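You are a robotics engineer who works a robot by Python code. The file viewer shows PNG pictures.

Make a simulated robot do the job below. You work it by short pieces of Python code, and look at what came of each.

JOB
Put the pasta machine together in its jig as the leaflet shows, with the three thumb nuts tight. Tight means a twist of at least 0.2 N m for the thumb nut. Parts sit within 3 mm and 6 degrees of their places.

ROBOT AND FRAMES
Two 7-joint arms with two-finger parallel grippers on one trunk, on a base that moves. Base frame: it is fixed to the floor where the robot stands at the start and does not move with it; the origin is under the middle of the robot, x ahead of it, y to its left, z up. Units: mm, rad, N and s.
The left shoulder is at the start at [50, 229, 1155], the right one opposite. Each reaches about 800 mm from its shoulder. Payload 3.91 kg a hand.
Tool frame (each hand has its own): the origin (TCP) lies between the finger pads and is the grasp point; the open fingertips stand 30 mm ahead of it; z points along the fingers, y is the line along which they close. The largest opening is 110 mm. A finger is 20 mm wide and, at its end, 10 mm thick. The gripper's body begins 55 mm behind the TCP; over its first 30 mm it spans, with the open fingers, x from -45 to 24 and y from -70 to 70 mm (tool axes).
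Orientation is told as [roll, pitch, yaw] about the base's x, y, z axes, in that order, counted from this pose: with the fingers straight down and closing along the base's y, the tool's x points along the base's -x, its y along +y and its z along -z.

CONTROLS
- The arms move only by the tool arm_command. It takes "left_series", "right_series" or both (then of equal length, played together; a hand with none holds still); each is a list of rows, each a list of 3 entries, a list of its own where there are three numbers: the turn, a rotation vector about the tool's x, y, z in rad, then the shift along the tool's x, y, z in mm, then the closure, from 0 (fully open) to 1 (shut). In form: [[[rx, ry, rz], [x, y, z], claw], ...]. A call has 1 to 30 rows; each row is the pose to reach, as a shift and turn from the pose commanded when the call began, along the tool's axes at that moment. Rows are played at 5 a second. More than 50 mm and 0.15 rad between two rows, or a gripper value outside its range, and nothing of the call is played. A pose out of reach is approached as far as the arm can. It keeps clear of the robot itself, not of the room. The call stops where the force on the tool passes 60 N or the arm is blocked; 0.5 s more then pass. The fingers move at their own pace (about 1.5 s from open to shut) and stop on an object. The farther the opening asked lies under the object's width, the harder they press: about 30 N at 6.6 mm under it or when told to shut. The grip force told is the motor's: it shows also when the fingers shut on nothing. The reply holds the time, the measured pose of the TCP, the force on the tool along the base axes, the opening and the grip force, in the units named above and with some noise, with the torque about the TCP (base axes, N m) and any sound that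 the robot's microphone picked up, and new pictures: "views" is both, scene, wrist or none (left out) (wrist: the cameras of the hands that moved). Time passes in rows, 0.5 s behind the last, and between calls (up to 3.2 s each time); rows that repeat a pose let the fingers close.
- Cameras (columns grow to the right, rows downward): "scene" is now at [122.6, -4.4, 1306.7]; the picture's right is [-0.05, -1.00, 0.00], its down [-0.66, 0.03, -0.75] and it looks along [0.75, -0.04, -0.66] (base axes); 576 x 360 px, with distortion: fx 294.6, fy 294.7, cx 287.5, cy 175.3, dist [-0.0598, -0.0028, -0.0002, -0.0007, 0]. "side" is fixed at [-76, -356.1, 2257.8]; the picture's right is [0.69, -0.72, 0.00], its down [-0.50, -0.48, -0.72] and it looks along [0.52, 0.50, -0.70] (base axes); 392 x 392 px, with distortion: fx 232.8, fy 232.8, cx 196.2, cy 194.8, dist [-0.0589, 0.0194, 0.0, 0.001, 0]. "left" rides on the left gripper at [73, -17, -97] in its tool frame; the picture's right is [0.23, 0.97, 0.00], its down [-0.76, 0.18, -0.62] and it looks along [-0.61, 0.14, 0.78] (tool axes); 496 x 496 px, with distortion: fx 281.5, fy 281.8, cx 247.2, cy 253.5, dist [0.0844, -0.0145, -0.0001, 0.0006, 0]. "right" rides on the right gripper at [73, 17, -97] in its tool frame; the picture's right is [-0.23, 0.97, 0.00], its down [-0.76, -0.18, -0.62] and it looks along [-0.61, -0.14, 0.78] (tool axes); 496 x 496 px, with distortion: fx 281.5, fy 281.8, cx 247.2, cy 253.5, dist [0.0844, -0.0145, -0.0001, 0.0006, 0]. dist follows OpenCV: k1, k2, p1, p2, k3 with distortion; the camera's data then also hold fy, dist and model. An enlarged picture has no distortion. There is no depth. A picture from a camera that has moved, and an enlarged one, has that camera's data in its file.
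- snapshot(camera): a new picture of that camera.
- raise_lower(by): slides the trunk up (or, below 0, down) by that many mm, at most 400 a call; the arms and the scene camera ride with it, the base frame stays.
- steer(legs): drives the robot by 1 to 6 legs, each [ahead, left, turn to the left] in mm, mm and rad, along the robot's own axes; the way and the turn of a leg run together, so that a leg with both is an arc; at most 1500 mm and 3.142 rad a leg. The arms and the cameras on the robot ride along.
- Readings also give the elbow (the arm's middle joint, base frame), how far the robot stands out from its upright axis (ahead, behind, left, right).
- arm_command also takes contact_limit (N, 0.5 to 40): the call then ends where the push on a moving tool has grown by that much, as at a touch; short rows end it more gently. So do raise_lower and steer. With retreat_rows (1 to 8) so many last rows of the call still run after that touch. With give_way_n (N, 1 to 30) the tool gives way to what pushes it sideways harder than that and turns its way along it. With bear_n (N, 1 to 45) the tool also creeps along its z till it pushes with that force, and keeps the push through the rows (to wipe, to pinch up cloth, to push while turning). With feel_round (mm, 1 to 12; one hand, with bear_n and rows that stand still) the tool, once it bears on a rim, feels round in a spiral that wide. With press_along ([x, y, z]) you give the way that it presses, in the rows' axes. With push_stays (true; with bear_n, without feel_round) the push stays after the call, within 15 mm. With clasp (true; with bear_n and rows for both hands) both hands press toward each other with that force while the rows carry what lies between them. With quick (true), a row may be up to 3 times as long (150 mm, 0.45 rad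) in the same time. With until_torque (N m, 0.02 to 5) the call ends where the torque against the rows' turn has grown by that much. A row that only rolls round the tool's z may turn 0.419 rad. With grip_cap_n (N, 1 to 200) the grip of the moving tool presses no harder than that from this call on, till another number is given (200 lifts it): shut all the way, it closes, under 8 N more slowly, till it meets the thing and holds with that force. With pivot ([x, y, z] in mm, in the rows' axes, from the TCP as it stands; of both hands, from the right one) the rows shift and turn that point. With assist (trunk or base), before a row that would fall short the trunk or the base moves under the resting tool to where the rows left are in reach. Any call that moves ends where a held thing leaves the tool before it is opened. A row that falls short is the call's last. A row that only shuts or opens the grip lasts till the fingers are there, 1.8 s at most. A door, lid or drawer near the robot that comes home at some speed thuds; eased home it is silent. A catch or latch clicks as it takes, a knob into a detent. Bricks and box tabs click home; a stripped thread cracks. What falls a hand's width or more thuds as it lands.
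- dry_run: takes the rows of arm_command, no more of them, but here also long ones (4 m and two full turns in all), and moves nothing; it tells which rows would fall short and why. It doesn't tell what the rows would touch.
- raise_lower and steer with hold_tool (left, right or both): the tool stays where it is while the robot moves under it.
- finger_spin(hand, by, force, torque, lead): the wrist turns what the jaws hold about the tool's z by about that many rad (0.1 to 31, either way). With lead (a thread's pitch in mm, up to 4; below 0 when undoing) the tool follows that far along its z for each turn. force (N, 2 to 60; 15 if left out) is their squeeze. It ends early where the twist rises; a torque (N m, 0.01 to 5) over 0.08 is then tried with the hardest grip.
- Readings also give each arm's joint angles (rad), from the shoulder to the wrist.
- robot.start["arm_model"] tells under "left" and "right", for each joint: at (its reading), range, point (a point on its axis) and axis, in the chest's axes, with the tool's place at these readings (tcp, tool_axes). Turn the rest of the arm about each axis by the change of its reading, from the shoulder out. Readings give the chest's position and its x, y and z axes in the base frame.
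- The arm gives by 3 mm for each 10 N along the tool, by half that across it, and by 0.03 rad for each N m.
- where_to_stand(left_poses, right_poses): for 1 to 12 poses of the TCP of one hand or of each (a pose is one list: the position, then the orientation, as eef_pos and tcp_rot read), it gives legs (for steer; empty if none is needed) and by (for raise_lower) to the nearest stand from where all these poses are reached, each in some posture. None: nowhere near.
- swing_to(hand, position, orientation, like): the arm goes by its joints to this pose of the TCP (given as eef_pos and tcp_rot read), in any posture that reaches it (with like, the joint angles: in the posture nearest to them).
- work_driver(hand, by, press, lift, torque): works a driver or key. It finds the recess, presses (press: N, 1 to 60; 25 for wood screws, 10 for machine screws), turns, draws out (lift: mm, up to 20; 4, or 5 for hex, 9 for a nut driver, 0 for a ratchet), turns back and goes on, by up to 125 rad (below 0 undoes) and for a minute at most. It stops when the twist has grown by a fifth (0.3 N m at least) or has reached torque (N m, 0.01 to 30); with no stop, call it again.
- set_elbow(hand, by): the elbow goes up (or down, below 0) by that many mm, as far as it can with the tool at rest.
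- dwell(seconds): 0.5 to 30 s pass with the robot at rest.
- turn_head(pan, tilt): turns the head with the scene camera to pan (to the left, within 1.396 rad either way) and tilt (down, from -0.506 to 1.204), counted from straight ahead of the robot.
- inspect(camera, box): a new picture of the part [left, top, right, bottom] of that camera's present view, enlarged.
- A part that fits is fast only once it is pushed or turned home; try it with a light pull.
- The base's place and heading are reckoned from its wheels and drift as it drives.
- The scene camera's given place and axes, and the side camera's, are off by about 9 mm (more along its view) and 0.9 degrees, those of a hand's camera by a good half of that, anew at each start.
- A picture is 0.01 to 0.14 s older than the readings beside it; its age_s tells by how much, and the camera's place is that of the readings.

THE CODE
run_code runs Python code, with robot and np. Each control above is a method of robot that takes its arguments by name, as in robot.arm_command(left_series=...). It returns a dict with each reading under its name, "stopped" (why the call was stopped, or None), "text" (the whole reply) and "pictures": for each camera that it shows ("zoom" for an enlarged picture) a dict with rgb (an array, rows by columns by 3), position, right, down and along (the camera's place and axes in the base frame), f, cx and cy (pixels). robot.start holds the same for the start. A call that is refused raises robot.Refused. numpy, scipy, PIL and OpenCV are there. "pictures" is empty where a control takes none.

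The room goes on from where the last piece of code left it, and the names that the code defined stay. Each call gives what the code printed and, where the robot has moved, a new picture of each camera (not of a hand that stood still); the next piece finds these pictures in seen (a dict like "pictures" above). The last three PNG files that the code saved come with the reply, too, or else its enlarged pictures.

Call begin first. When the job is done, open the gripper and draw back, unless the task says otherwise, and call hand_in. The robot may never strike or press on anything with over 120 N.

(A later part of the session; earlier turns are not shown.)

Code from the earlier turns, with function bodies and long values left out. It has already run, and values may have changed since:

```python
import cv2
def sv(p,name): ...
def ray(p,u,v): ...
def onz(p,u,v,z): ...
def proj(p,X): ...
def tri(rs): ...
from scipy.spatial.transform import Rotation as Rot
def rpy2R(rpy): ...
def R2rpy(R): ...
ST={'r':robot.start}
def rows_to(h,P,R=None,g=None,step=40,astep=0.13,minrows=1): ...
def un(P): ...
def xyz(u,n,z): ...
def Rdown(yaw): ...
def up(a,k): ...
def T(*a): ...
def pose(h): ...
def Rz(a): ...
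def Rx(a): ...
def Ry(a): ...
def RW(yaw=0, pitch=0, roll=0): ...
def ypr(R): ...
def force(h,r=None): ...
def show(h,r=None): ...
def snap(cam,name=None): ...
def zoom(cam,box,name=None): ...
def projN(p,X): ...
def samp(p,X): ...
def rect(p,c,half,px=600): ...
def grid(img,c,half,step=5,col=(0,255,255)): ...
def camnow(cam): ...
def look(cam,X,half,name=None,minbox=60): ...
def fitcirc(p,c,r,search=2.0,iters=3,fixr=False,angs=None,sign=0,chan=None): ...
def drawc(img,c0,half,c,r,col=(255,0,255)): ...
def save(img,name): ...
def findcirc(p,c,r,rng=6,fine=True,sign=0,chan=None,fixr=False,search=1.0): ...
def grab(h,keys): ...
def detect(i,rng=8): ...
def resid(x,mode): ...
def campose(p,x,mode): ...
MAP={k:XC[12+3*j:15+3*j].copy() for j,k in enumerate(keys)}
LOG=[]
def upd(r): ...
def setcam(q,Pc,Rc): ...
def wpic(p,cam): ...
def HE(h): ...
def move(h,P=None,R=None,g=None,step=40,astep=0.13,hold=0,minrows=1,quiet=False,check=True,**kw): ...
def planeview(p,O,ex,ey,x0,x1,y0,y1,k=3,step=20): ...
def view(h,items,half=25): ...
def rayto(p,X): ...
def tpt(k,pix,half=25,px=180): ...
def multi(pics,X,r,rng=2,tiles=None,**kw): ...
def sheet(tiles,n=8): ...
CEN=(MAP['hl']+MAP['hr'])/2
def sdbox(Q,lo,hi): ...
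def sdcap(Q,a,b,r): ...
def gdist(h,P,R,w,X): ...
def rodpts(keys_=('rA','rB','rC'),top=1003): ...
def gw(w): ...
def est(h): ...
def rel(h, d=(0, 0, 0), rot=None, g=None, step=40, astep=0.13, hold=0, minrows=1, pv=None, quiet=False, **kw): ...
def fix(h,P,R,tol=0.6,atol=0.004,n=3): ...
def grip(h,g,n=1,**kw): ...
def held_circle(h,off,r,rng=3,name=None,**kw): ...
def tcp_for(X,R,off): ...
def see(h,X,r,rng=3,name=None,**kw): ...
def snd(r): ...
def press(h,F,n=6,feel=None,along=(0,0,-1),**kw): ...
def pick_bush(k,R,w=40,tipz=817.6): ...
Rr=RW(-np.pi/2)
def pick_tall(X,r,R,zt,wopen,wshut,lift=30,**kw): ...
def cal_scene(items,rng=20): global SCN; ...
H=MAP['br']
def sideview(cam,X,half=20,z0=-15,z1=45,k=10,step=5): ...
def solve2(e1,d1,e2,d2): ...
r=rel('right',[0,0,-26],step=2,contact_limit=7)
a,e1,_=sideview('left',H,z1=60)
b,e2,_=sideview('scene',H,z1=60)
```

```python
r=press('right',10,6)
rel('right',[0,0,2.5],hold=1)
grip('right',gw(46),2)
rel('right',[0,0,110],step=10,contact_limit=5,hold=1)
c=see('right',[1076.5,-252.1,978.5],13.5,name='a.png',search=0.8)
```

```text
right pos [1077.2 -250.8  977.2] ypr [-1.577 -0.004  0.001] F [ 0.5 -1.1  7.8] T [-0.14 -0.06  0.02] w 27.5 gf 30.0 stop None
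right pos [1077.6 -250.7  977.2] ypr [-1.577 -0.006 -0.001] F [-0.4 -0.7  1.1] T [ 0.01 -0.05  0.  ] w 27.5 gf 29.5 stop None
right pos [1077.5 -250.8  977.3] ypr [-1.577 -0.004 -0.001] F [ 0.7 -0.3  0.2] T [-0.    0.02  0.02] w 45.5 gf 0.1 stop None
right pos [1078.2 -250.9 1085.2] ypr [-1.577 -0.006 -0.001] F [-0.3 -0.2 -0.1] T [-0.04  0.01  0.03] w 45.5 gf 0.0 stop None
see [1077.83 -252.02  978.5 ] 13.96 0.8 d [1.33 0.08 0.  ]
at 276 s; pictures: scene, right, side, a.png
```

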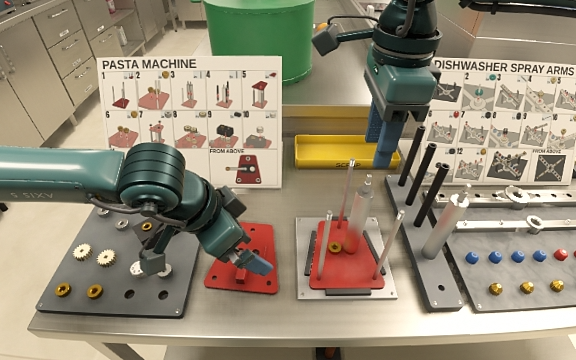

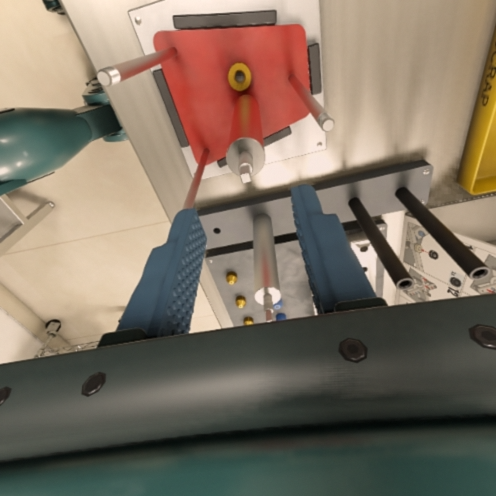

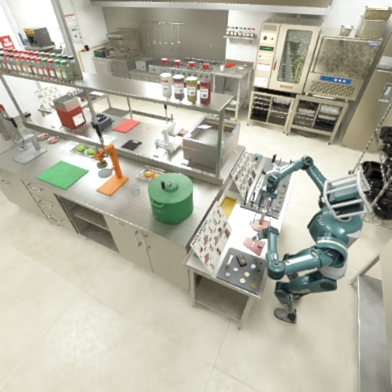

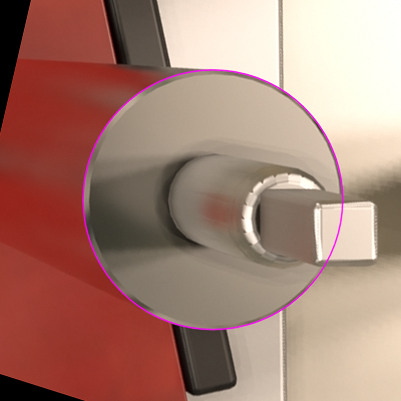

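```python
X=MAP['ro2']
move('right',[X[0],X[1],1090],Rr,g=gw(50))
move('right',[X[0],X[1],1065],Rr,hold=2)
offr,Rg=pick_tall([1227,-264.5,973.5],13.5,Rr,971,50,15)
rel('right',[0,0,200],step=25)
H=MAP['bl']
move('right',[H[0]-5,H[1],1200],Rr,step=25,hold=2)
P,R=est('right'); print(P,ypr(R),ypr(Rg))
rel('right',[H[0]-4.5-P[0],H[1]-P[1],-190],step=12,contact_limit=5,hold=1)
a,e1,_=sideview('left',H,z1=60); b,e2,_=sideview('scene',H,z1=60); print(e1,e2); save(np.hstack([a,b]),'a.png')
```

```text
right pos [1224.8 -264.3 1091.1] ypr [-1.568  0.002  0.002] F [ 0.   0.4 -0.5] T [0.   0.01 0.02] w 49.7 gf 0.1 stop None
right pos [1226.6 -263.2 1064.6] ypr [-1.569  0.003 -0.001] F [-0.6 -0.4 -0.8] T [0.03 0.03 0.02] w 49.7 gf 0.0 stop None
see [1227.16 -265.06  973.5 ] 13.39 0.82 d [ 0.16 -0.56  0.  ]
right pos [1226.1 -264.6  969. ] ypr [-1.571 -0.004 -0.002] F [0.3 0.1 0. ] T [-0.   -0.04  0.  ] w 49.7 gf 0.0 stop None
see [1226.23 -264.55  973.5 ] 13.29 0.87 d [-0.77 -0.05  0.  ]
rel [0.201 0.332 3.854] [-1.571 -0.004 -0.002]
right pos [1226.1 -264.5  968.9] ypr [-1.571 -0.004 -0.002] F [ 0.4 -0.1  0.6] T [-0.01 -0.02 -0.03] w 27.6 gf 30.1 stop None
see [1226.33 -265.    973.5 ] 13.31 0.88 d [-0.67 -0.5   0.  ]
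off [-0.262 -0.199 -3.919] axis in tool [-0.004  0.001  1.   ]
right pos [1226.4 -264.  1000.6] ypr [-1.571 -0.004 -0.002] F [-0.8  0.4 -3. ] T [-0.   -0.01  0.  ] w 27.6 gf 29.4 stop None
right pos [1226.1 -265.1 1200.5] ypr [-1.571 -0.004 -0.003] F [ 0.1  0.5 -2.8] T [-0.01  0.01  0.  ] w 27.6 gf 30.2 stop None
right pos [1041.5 -250.9 1198.7] ypr [-1.571  0.004 -0.005] F [ 0.1 -0.5 -3.4] T [-0.04  0.01  0.01] w 27.6 gf 29.5 stop None
[1041.308 -250.715 1198.708] [-1.571  0.004 -0.004] [-1.571 -0.004 -0.001]
right pos [1041.  -252.9 1010. ] ypr [-1.571  0.004 -0.003] F [ 0.5  0.6 -3. ] T [ 0.02  0.03 -0.01] w 27.6 gf 30.2 stop None
[ 0.446 -0.895  0.   ] [ 0.963 -0.271  0.   ]
at 300 s; pictures: scene, right, side, b.png, a.png
```

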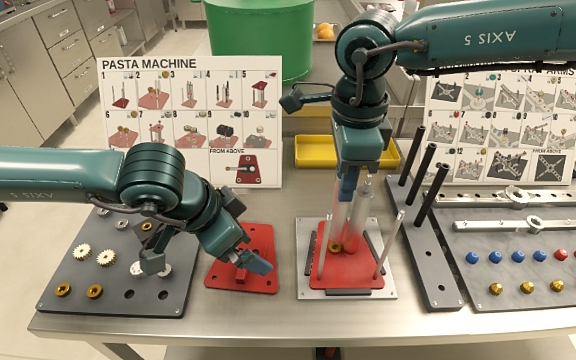

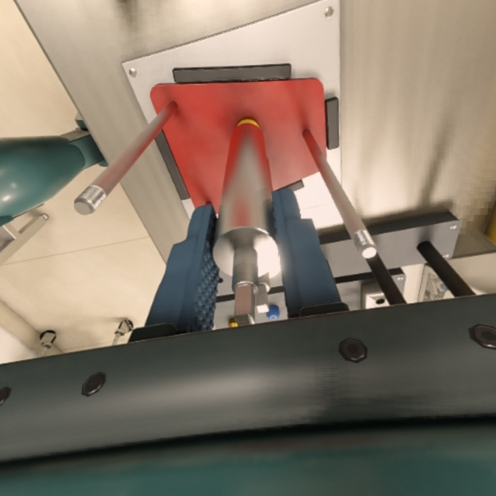

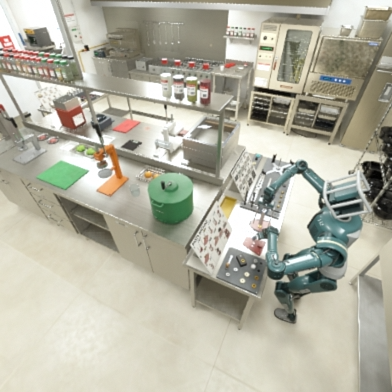

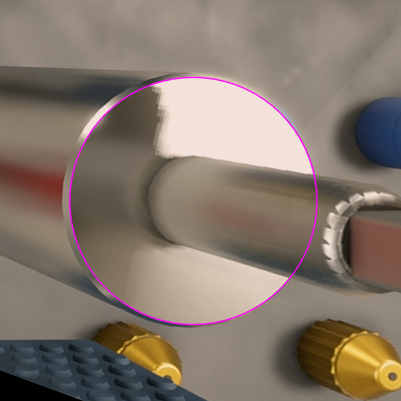

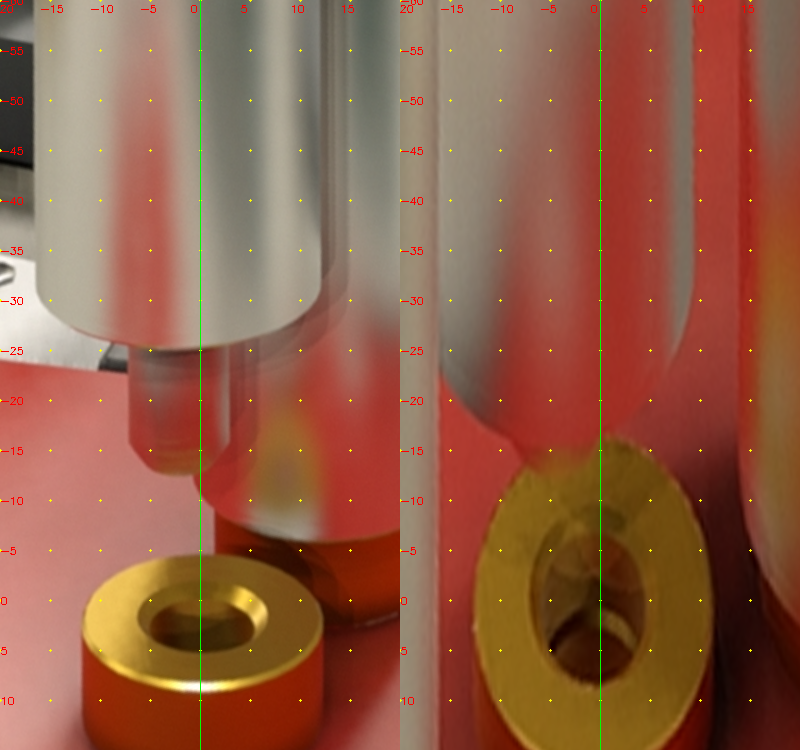

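```python
rel('right',[3.6,-0.8,-9],step=3,contact_limit=4,hold=1)
a,e1,_=sideview('left',H,z1=60); b,e2,_=sideview('scene',H,z1=60); save(np.hstack([a,b]),'a.png')
```

```text
right pos [1045.  -251.2  999.1] ypr [-1.571  0.006 -0.005] F [-0.4  0.9 -3.4] T [ 0.02 -0.02  0.  ] w 27.6 gf 29.9 stop None
at 301 s; pictures: scene, right, side, a.png
```

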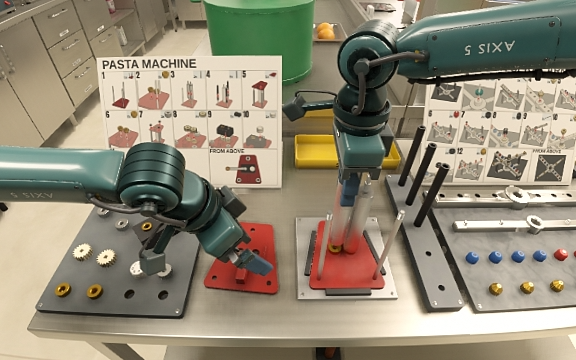

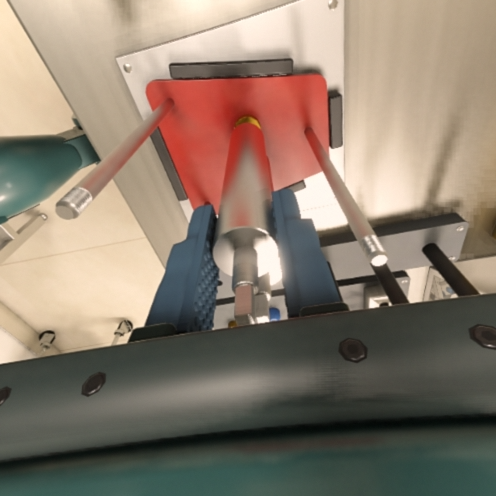

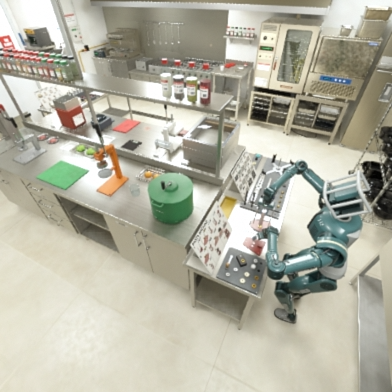

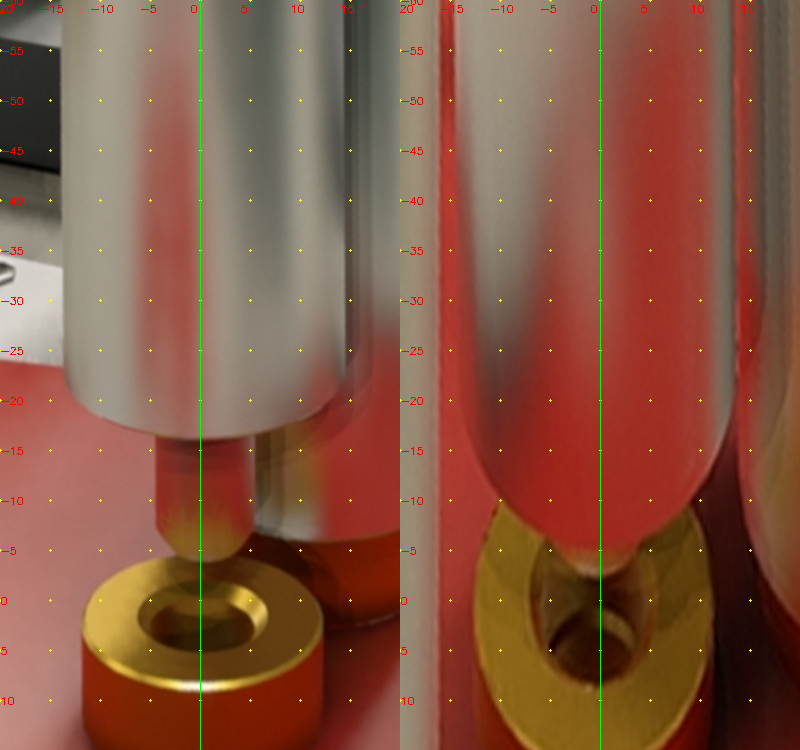

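```python
r=rel('right',[-0.2,0,-28],step=2,contact_limit=7); snd(r)
z=pose('right')[0][2]
a,e1,_=sideview('left',H,z1=60); b,e2,_=sideview('scene',H,z1=60); save(np.hstack([a,b]),'a.png')
if z<979:
    r=press('right',10,6)
    rel('right',[0,0,2.5],hold=1)
    grip('right',gw(46),2)
    rel('right',[0,0,110],step=10,contact_limit=5,hold=1)
    look('right',CEN+[0,0,175],45,'b.png')
```

```text
right pos [1044.4 -252.6  976.8] ypr [-1.571  0.006 -0.003] F [ 0.  -1.3 -3.1] T [-0.01 -0.01 -0.02] w 27.6 gf 30.3 stop stopped in row 15 (right hand): the force on the tool changed by as much as was asked; the commanded pose now lies on the row's line, as far along as the tool got
  > stopped in row 15 (right hand): the force on the tool changed by as much as was asked; the commanded pose now lies on the row's line, as far along as the tool got
right pos [1044.4 -252.4  976.7] ypr [-1.571  0.006 -0.005] F [ 1.1 -0.   4.9] T [-0.08 -0.07 -0.05] w 27.6 gf 30.0 stop None
right pos [1044.3 -252.8  976.7] ypr [-1.57   0.006  0.001] F [ 1.1 -0.4  1.3] T [-0.03 -0.02  0.  ] w 27.6 gf 30.1 stop None
right pos [1044.5 -252.6  976.9] ypr [-1.57   0.006 -0.001] F [-0.  -1.1  0.1] T [ 0.   -0.03  0.04] w 45.6 gf 0.1 stop None
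right pos [1045.7 -253.  1083.4] ypr [-1.57   0.004 -0.001] F [-0.5  0.  -0.5] T [-0.02 -0.02  0.03] w 45.6 gf 0.1 stop None
at 313 s; pictures: scene, right, side, a.png, b.png
```

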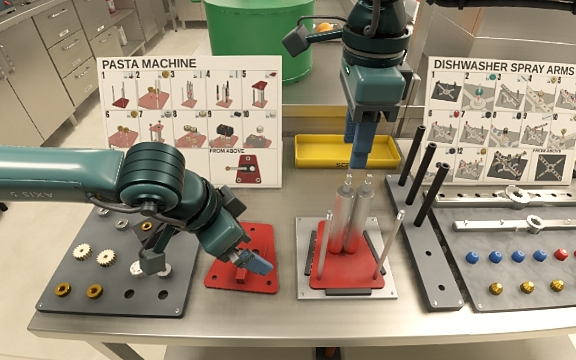

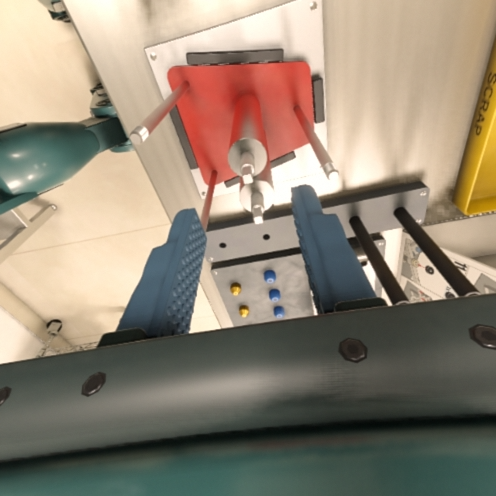

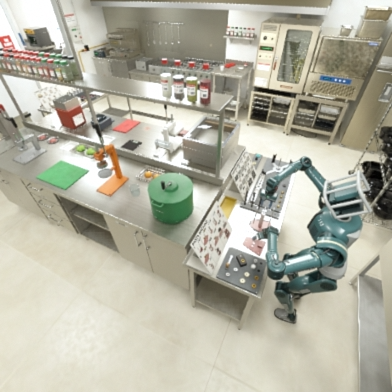

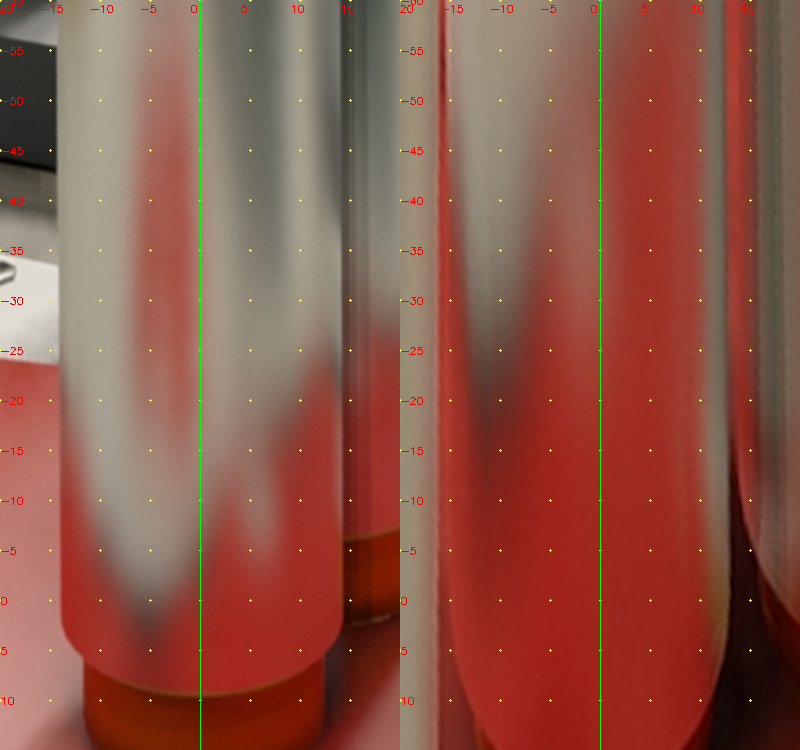

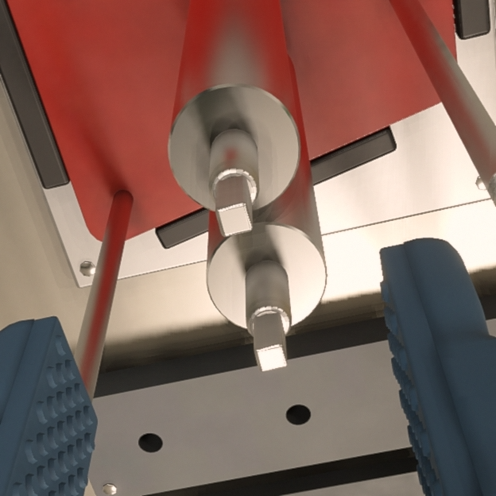

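```python
move('left',[860,-290,1075],RW(-0.97,0.45),hold=1)
Rs=RW(0); X=MAP['s1']
move('right',[1130,-230,1110],RW(-0.8),g=gw(38))
move('right',[X[0],X[1],1070],Rs,hold=2)
ps=camnow('scene'); pr=camnow('right')
offs,Rg=pick_tall(X,7.9,Rs,980,38,4,lift=40)
look('scene',[1226,-190,860],60,'a.png')
```

```text
left pos [ 860.1 -290.1 1077.6] ypr [-0.972  0.453  0.001] F [ 0.3 -0.4  0.1] T [-0.01  0.03  0.03] w 109.7 gf 0.0 stop None
right pos [1129.3 -229.2 1110.6] ypr [-0.801 -0.     0.004] F [-1.1  0.5 -0.1] T [-0.02  0.01  0.02] w 37.5 gf 0.2 stop None
right pos [1225.6 -194.5 1069.7] ypr [ 0.001  0.006 -0.002] F [-0.5  0.3 -0.8] T [ 0.06  0.   -0.03] w 37.5 gf 0.1 stop None
see [1227.59 -193.54  984.68] 7.66 0.83 d [2.34 0.08 0.  ]
right pos [1224.8 -193.9  980.9] ypr [ 0.002 -0.003 -0.005] F [-0.3 -0.3 -0.8] T [-0.02  0.05 -0.02] w 37.5 gf 0.0 stop None
see [1225.39 -193.68  984.68] 7.89 0.88 d [ 0.13 -0.06  0.  ]
rel [0.026 0.264 4.013] [ 0.001 -0.004 -0.004]
right pos [1225.2 -193.6  978.9] ypr [ 0.001 -0.003  0.001] F [-0.1  0.8 -0.1] T [0.02 0.03 0.05] w 15.2 gf 29.8 stop None
see [1226.03 -194.07  984.68] 7.82 0.61 d [ 0.77 -0.45  0.  ]
off [ 0.248 -0.146 -5.043] axis in tool [-0.003 -0.001  1.   ]
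right pos [1226.1 -193.3 1019.5] ypr [ 0.001 -0.003  0.001] F [-0.2  0.4 -0.8] T [-0.03  0.01 -0.02] w 15.2 gf 30.1 stop None
at 327 s; pictures: scene, right, left, side, b.png, a.png
```

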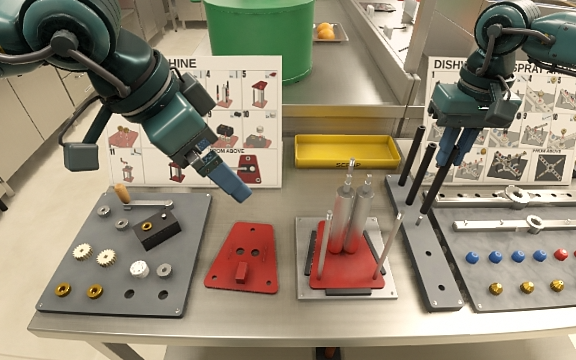

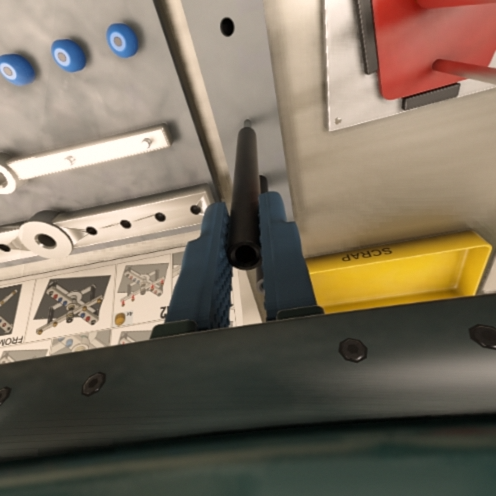

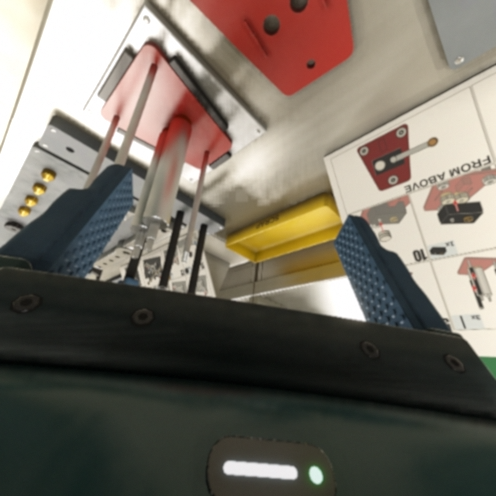

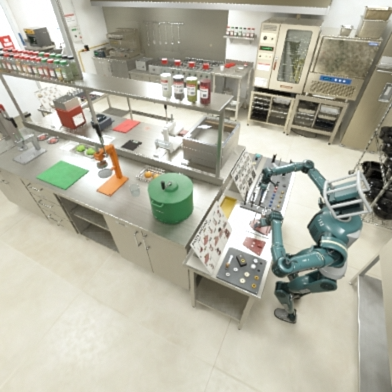

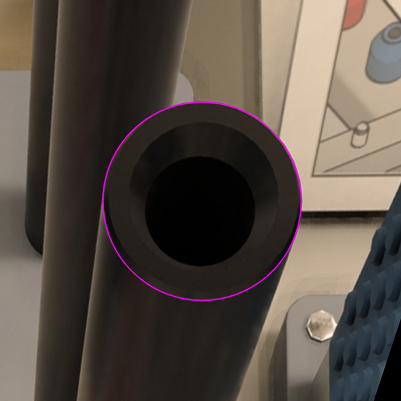

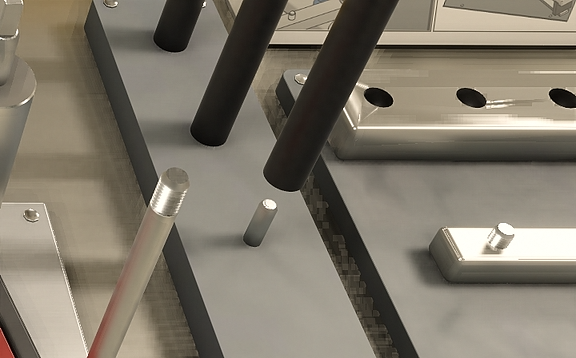

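```python
move('left',[700,-360,1080],RW())
rel('right',[0,0,180],step=25)
H=MAP['rC']; Rs=RW(-np.pi/2)
def over(H,z=1185):
    move('right',[H[0],H[1],1200],Rs,step=25,hold=1)
    P,R=est('right'); rel('right',[H[0]-P[0],H[1]-P[1],z-P[2]],Rot.from_matrix(Rs@R.T).as_rotvec(),step=5,contact_limit=4,hold=1)
def two(H,cams=('right','scene'),z0=-25,z1=50,half=20,name='a.png'):
    o=[sideview(c,H,half=half,z0=z0,z1=z1) for c in cams]; print([x[1] for x in o]); save(np.hstack([x[0] for x in o]),name); return [x[1] for x in o]
over(H); e=two(H)
```

```text
left pos [ 699.6 -359.5 1079.4] ypr [ 0.006 -0.002 -0.001] F [-0.2 -0.5 -0.3] T [-0.02 -0.   -0.07] w 109.7 gf 0.1 stop None
right pos [1226.7 -193.2 1198.6] ypr [ 0.001 -0.003  0.001] F [-0.8  0.1 -0.5] T [-0.02 -0.02 -0.01] w 15.2 gf 29.9 stop None
right pos [1059.9 -197.2 1200.9] ypr [-1.574 -0.    -0.002] F [-0.5  1.1 -0.5] T [ 0.    0.   -0.01] w 15.2 gf 30.6 stop None
right pos [1061.  -199.3 1186. ] ypr [-1.572 -0.001  0.003] F [ 0.2  0.1 -0.5] T [0.07 0.01 0.  ] w 15.2 gf 30.2 stop None
[array([-0.204, -0.979,  0.   ]), array([ 0.963, -0.27 ,  0.   ])]
at 336 s; pictures: scene, right, left, side, a.png
```

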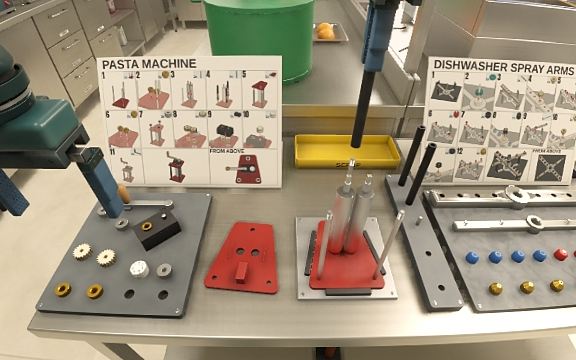

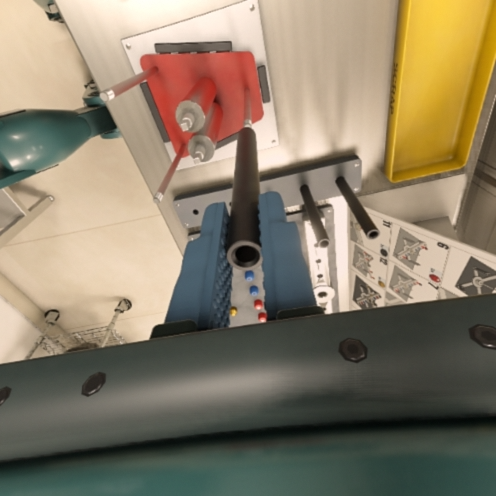

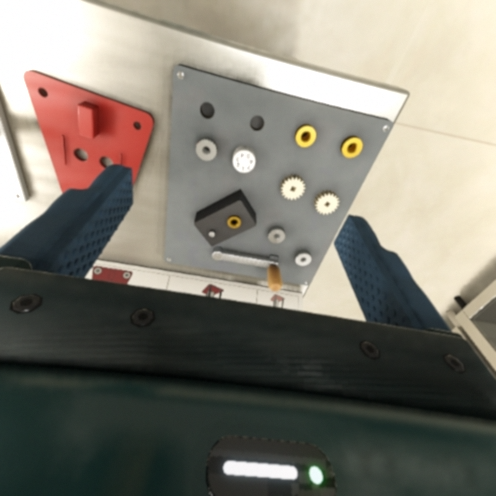

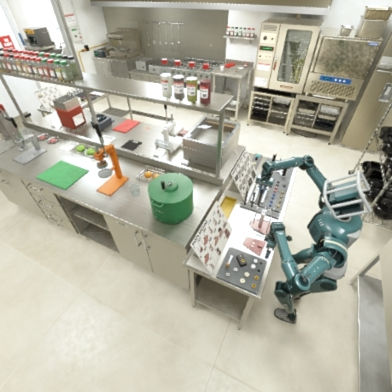

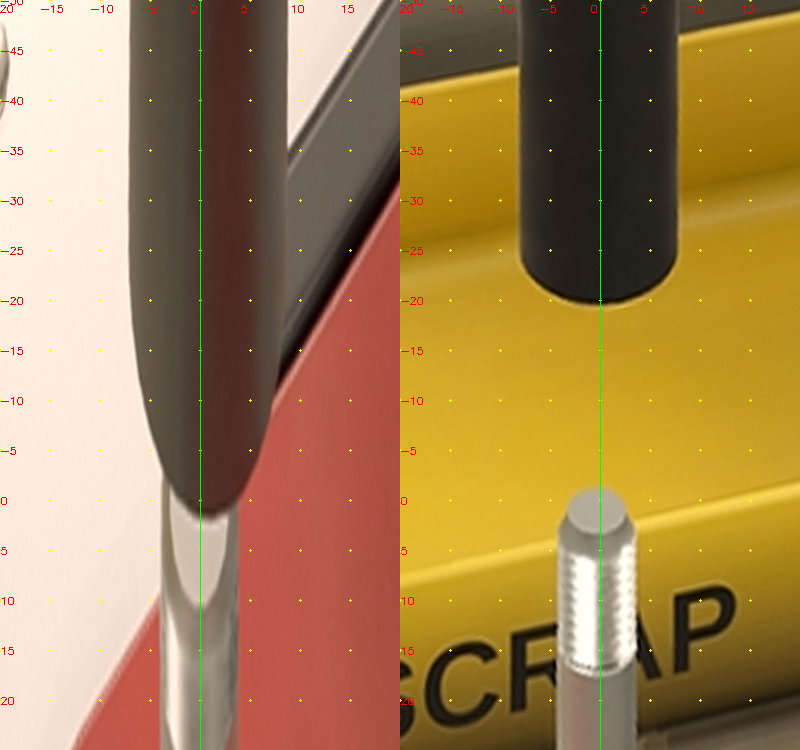

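```python
rel('right',[0,0.8,-15],step=5,contact_limit=4,quiet=True)
r=rel('right',[0,0,-30],step=2.5,contact_limit=5); snd(r)
if not r['stopped']:
    r=rel('right',[0,0,-150],step=8,contact_limit=7); snd(r)
if not r['stopped']:
    r=rel('right',[0,0,-22],step=2,contact_limit=7); snd(r)
```

```text
right pos [1060.5 -198.4 1142.3] ypr [-1.572 -0.001  0.003] F [-0.7 -0.6 -0.6] T [-0.03  0.02  0.  ] w 15.2 gf 30.5 stop None
right pos [1061.  -199.3  989.4] ypr [-1.57  -0.001  0.003] F [ 1.  -0.8  0.7] T [-0.03  0.02  0.02] w 15.2 gf 30.1 stop None
right pos [1061.  -199.6  977. ] ypr [-1.572 -0.001  0.003] F [0.5 0.6 1.6] T [ 0.01  0.03 -0.01] w 15.2 gf 30.0 stop stopped in row 11 (right hand): the force on the tool changed by as much as was asked; the commanded pose now lies on the row's line, as far along as the tool got
  > stopped in row 11 (right hand): the force on the tool changed by as much as was asked; the commanded pose now lies on the row's line, as far along as the tool got
at 349 s; pictures: scene, right, side
```

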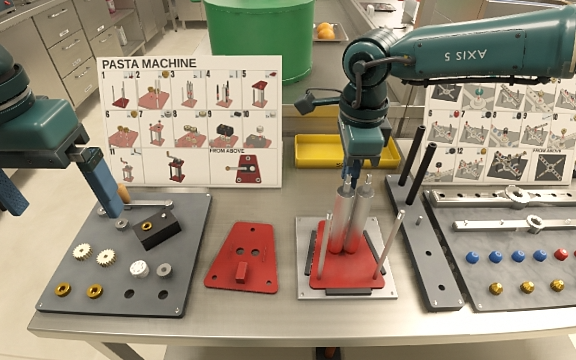

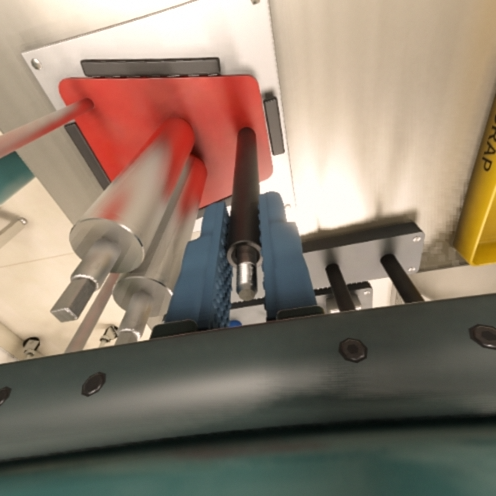

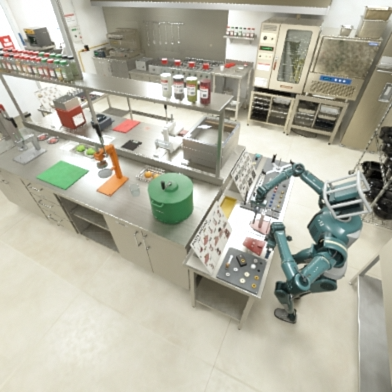

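```python
grip('right',gw(28),2)
rel('right',[0,0,110],step=10,contact_limit=5)
X=MAP['s2']
move('right',[1150,-190,1090],RW(-0.8),g=gw(38))
move('right',[X[0],X[1],1060],RW(0),hold=2)
pr=camnow('right'); ps=camnow('scene'); sv(pr,'c.png')
offs,Rg=pick_tall(X,7.9,RW(0),980,38,4,lift=40)
rel('right',[0,-60,100],step=25); rel('right',[0,-40,80],step=25)
H=MAP['rA']; over(H); e=two(H)
```

```text
right pos [1061.  -199.6  976.9] ypr [-1.572 -0.001  0.003] F [ 0.2  0.5 -0.5] T [ 0.03  0.02 -0.02] w 28.4 gf 0.0 stop None
right pos [1060.  -199.  1084.7] ypr [-1.57  -0.001  0.003] F [0.  0.1 0.8] T [0.02 0.01 0.03] w 28.4 gf 0.0 stop None
right pos [1150.1 -189.5 1089.8] ypr [-0.793  0.001 -0.002] F [ 0.8 -0.7  0.5] T [-0.01 -0.01  0.01] w 38.6 gf 0.0 stop None
right pos [1227.2 -134.7 1061. ] ypr [-0.004  0.     0.003] F [0.2 0.2 0.3] T [0.02 0.   0.  ] w 38.6 gf 0.0 stop None
see [1226.04 -133.48  984.46] 7.68 0.68 d [1.44 0.41 0.  ]
right pos [1224.2 -132.5  979.6] ypr [-0.002 -0.002 -0.006] F [ 0.4 -0.5  0. ] T [ 0.02 -0.02  0.01] w 38.6 gf 0.1 stop None
see [1225.95 -132.54  984.46] 8.0 0.88 d [1.36 1.34 0.  ]
rel [ 1.507 -0.166  4.506] [-0.002 -0.002 -0.005]
right pos [1224.8 -131.2  979.9] ypr [-0.002 -0.002 -0.006] F [0.3 0.6 0.6] T [-0.02 -0.01  0.01] w 38.6 gf 0.1 stop None
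right pos [1224.8 -131.2  980. ] ypr [-0.002  0.    -0.005] F [0.2 0.4 0.8] T [-0.01  0.06 -0.01] w 15.1 gf 29.8 stop None
see [1225.92 -131.73  984.46] 7.63 0.7 d [1.33 2.16 0.  ]
off [-0.043 -0.492 -4.24 ] axis in tool [-0.001  0.004  1.   ]
right pos [1224.5 -132.2 1020.3] ypr [-0.002  0.    -0.005] F [ 0.1 -0.4 -0.3] T [-0.01 -0.01 -0.02] w 15.1 gf 30.4 stop None
right pos [1227.  -192.5 1118.7] ypr [-0.002 -0.002 -0.006] F [-0.1 -0.6 -0.5] T [-0.02 -0.02  0.03] w 15.1 gf 30.0 stop None
right pos [1226.4 -233.9 1198.9] ypr [-0.002  0.    -0.005] F [-0.7  0.7 -0.4] T [0.02 0.01 0.  ] w 15.1 gf 30.1 stop None
right pos [1010.8 -312.6 1199.8] ypr [-1.571 -0.009  0.   ] F [-0.2 -0.2 -1. ] T [-0.01  0.01  0.03] w 15.1 gf 29.8 stop None
right pos [1009.8 -312.1 1185.3] ypr [-1.572  0.001  0.   ] F [ 0.8 -0.5 -0.6] T [-0.   -0.05  0.  ] w 15.1 gf 30.2 stop None
[array([-0.24 , -0.971,  0.   ]), array([ 0.979, -0.204,  0.   ])]
at 375 s; pictures: scene, right, side, c.png, b.png, a.png
```

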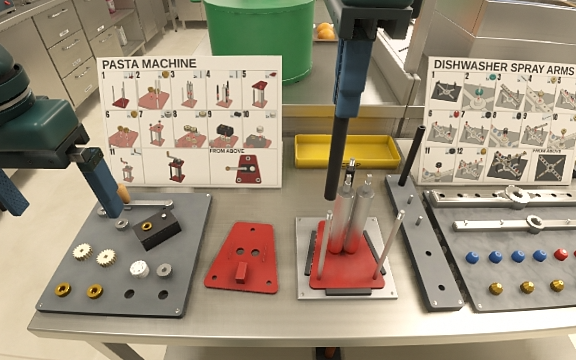

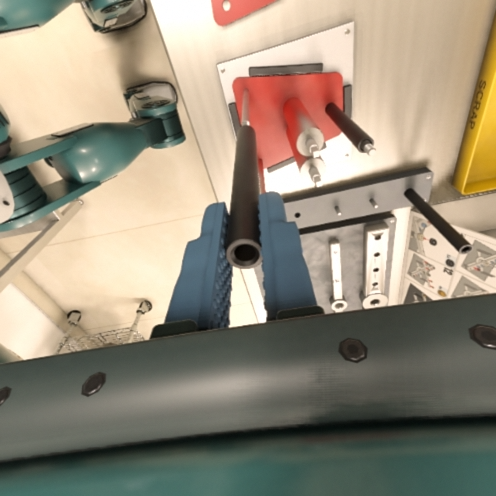

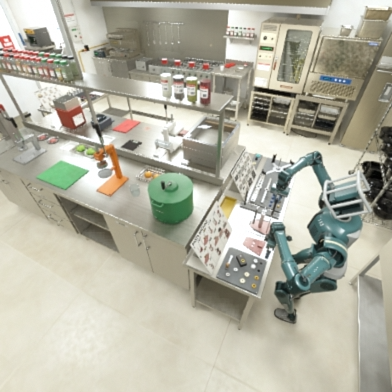

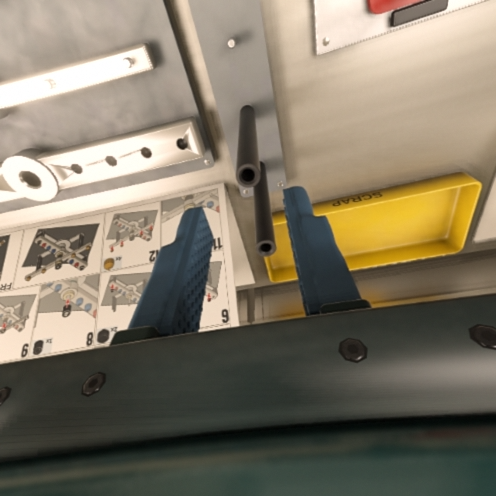

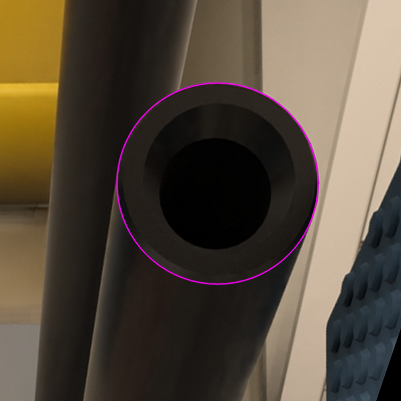

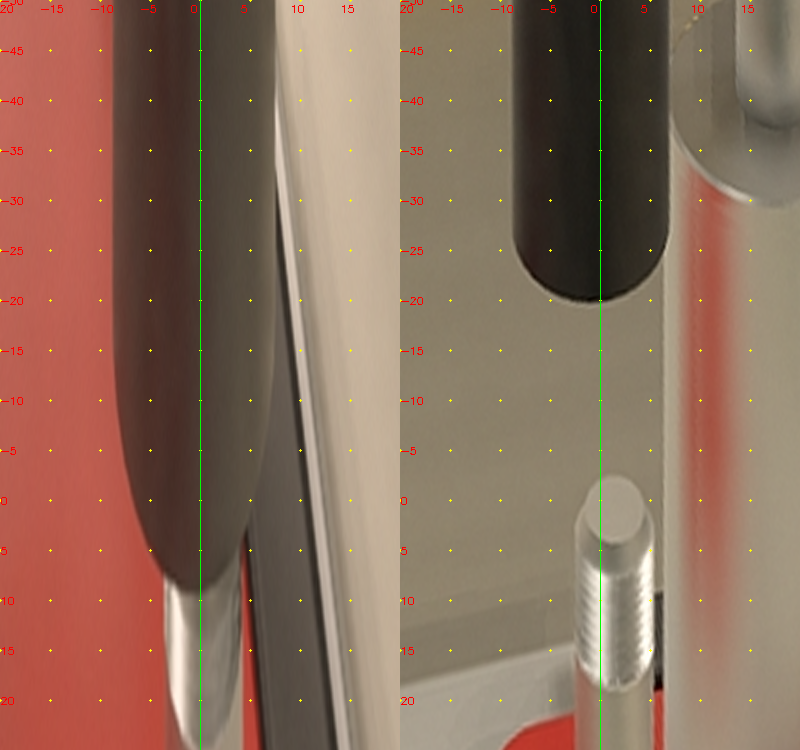

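```python
def slide(dx,dy):
    rel('right',[dx,dy,-15],step=5,contact_limit=4,quiet=True)
    r=rel('right',[0,0,-30],step=2.5,contact_limit=5); snd(r)
    if not r['stopped']:
        r=rel('right',[0,0,-150],step=8,contact_limit=7); snd(r)
    if not r['stopped']:
        r=rel('right',[0,0,-22],step=2,contact_limit=7); snd(r)
    return pose('right')[0][2]
z=slide(2.0,-1.5)
if z<980:
    grip('right',gw(28),2)
    rel('right',[0,0,110],step=10,contact_limit=5)
print('leaflet2 corner',onz(pr,224,183,805))
Xb=onz(pr,224,183,805)
o,d=ray(ps,428,57); print('top',o+d*(Xb[0]-o[0])/d[0])
```

```text
right pos [1013.8 -313.5 1139.7] ypr [-1.57   0.002  0.002] F [ 1.  -0.1  0.3] T [0.02 0.   0.  ] w 15.1 gf 30.0 stop None
right pos [1013.4 -313.   990.2] ypr [-1.574  0.006  0.004] F [-0.3  2.   0.7] T [0.05 0.11 0.  ] w 15.1 gf 30.1 stop None
right pos [1012.9 -313.9  975.4] ypr [-1.573  0.007  0.002] F [-0.8  1.7  0.8] T [0.05 0.03 0.  ] w 15.1 gf 29.7 stop stopped in row 11 (right hand): the force on the tool changed by as much as was asked; the commanded pose now lies on the row's line, as far along as the tool got
  > stopped in row 11 (right hand): the force on the tool changed by as much as was asked; the commanded pose now lies on the row's line, as far along as the tool got
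right pos [1014.2 -315.   975.7] ypr [-1.573  0.007  0.002] F [0.8 0.2 0.8] T [-0.01  0.01  0.01] w 28.0 gf 0.0 stop None
right pos [1014.1 -313.9 1086.2] ypr [-1.573  0.007  0.002] F [-0.6 -0.4  0.4] T [0. 0. 0.] w 28.0 gf 0.1 stop None
leaflet2 corner [1274.754  -57.112  805.   ]
top [1274.754  102.576 1061.097]
at 394 s; pictures: scene, right, side
```

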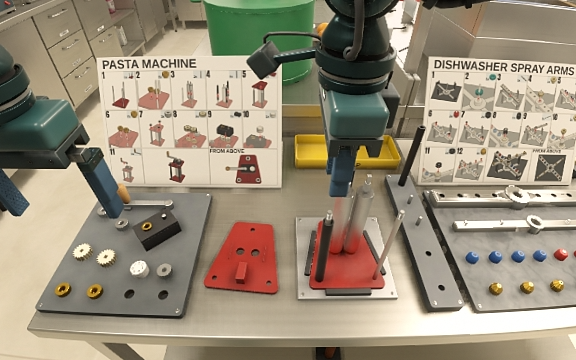

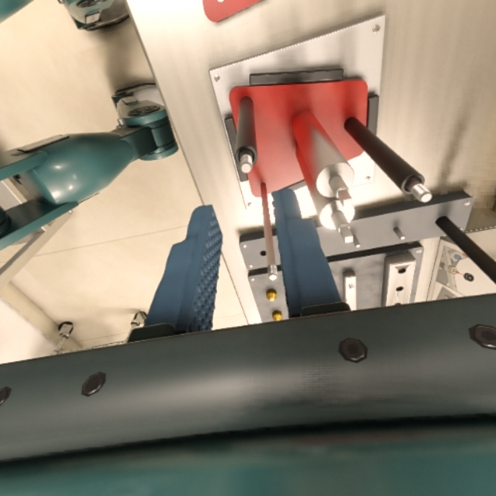

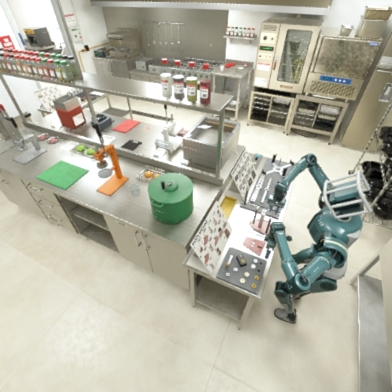

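```python
X=MAP['s3']
move('right',[1170,-220,1090],RW(-0.8),g=gw(38))
move('right',[X[0],-150,1040],RW(0))
move('right',[X[0],X[1],1035],RW(0),hold=2)
print(ST['r']['right_joint angles'])
offs,Rg=pick_tall(X,7.9,RW(0),980,38,4,lift=40)
rel('right',[0,-100,40],step=25); rel('right',[0,-60,140],step=25)
H=MAP['rB']; over(H); e=two(H)
```

```text
right pos [1169.8 -217.8 1088.2] ypr [-0.799 -0.008 -0.002] F [0.4 0.2 0.3] T [ 0.01  0.02 -0.01] w 38.1 gf 0.1 stop None
right pos [1223.  -150.8 1040.7] ypr [ 0.004  0.006 -0.004] F [ 0.3 -0.5  0.5] T [0.04 0.01 0.01] w 38.1 gf 0.0 stop None
right pos [1224.7  -74.3 1035. ] ypr [-0.005  0.     0.004] F [-1.2 -0.5 -0.9] T [-0.    0.02  0.01] w 38.1 gf 0.0 stop None
[1.794, 0.386, -1.955, 0.689, -1.206, 1.546, -2.883]
see [1225.08  -73.35  984.27] 7.92 0.91 d [1.15 0.72 0.  ]
right pos [1224.6  -73.3  980.6] ypr [ 0.005  0.    -0.007] F [ 0.8  0.2 -0.2] T [0.   0.01 0.  ] w 38.1 gf 0.1 stop None
see [1226.02  -72.21  984.27] 7.97 0.9 d [2.08 1.85 0.  ]
rel [1.326 0.834 3.515] [ 0.004  0.    -0.007]
right pos [1224.7  -73.   979.2] ypr [ 0.005  0.    -0.007] F [ 0.2 -0.2 -0.7] T [-0.02 -0.    0.01] w 38.1 gf 0.1 stop None
right pos [1224.9  -73.1  979.2] ypr [ 0.005  0.    -0.007] F [ 1.2  0.5 -0.2] T [-0.01  0.    0.03] w 15.3 gf 30.0 stop None
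see [1225.34  -73.29  984.27] 7.59 0.69 d [1.4  0.77 0.  ]
off [ 0.399 -0.406 -4.42 ] axis in tool [0.    0.006 1.   ]
right pos [1226.2  -72.6 1019.3] ypr [ 0.005  0.    -0.007] F [0.2 0.6 0.3] T [-0.01 -0.02  0.  ] w 15.3 gf 30.1 stop None
right pos [1225.2 -172.3 1060.2] ypr [ 0.005  0.    -0.007] F [-0.5 -0.1 -0.3] T [-0.01  0.03 -0.02] w 15.3 gf 30.3 stop None
right pos [1224.6 -233.2 1199.8] ypr [ 0.005  0.    -0.007] F [-0.3  0.2 -0.3] T [ 0.03 -0.02  0.  ] w 15.3 gf 30.0 stop None
right pos [1158.2 -278.8 1201. ] ypr [-0.934 -0.005 -0.003] F [ 0.1  0.1 -0.3] T [0.02 0.02 0.04] w 4.4 gf 0.1 stop stopped in row 10 (right hand): the held thing left the tool; the commanded pose is now the measured one
right pos [1113.4 -311.5 1184.8] ypr [-1.571  0.002  0.001] F [0.1 0.3 1.6] T [0. 0. 0.] w 4.4 gf 0.1 stop None
[array([-0.229, -0.973,  0.   ]), array([ 0.859, -0.512,  0.   ])]
at 415 s; pictures: scene, right, side, b.png, a.png
```

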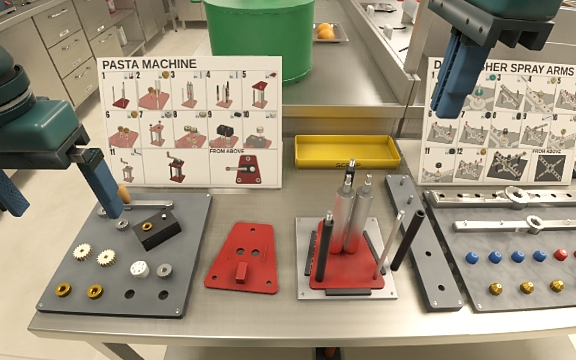

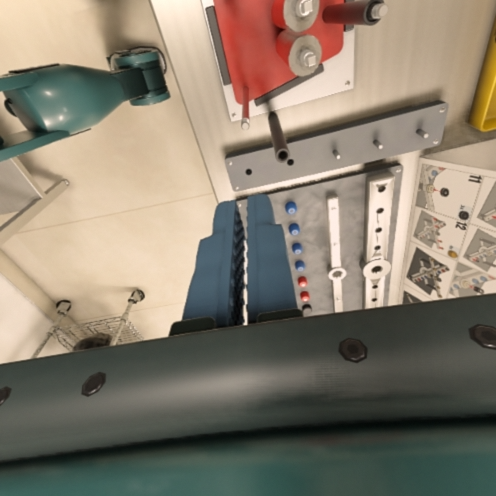

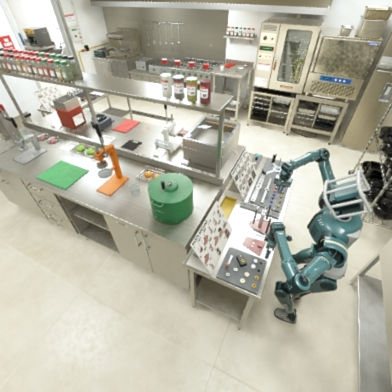

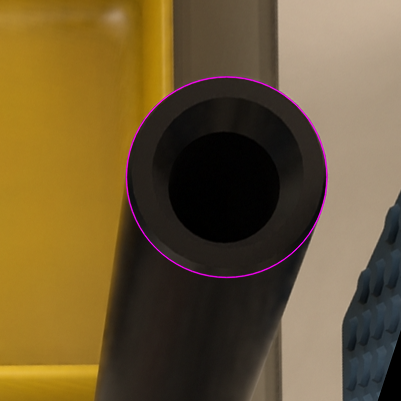

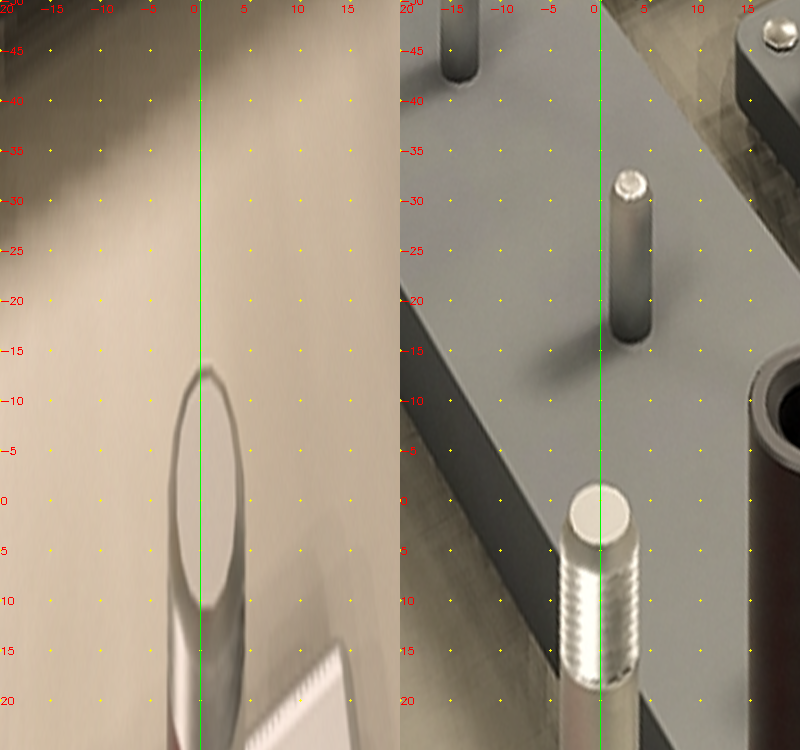

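```python
for l in LOG[-4:]: print(l['clock'],l['stopped'],l['right_grip_width'],l['right_gripper_force'])
upd(robot.dwell(seconds=1.0))
pr=camnow('right'); ps=camnow('scene')
X,e=tri([ray(pr,283,156),ray(ps,420,212)]); print(X,e)
Xb,e=tri([ray(pr,273,116),ray(ps,394,266)]); print(Xb,e)
tl=[]; X2,e,rad=multi([look('right',X,20),look('scene',X,20)],X,7.9,rng=5,tiles=tl,search=0.6); print(X2,e,rad); save(sheet(tl,2),'b.png')
look('scene',[1130,-280,900],130,'a.png'); look('right',[1150,-280,880],110,'c.png')
```

```text
408.6 None 15.3 30.3
410.4 None 15.3 30.0
412.6 stopped in row 10 (right hand): the held thing left the tool; the commanded pose is now the measured one 4.4 0.1
415.4 None 4.4 0.1
[1160.302 -279.599  963.693] [1.128548299242312, 1.1285482992426006]
[1158.341 -279.339  805.482] [0.8639202830243207, 0.8639202830242044]
None [(array([1043.646, -294.969, 1279.225]), array([ 0.349,  0.044, -0.936]))] [np.float64(7.735694289558394)]
at 416 s; pictures: scene, side, b.png, a.png, c.png
```

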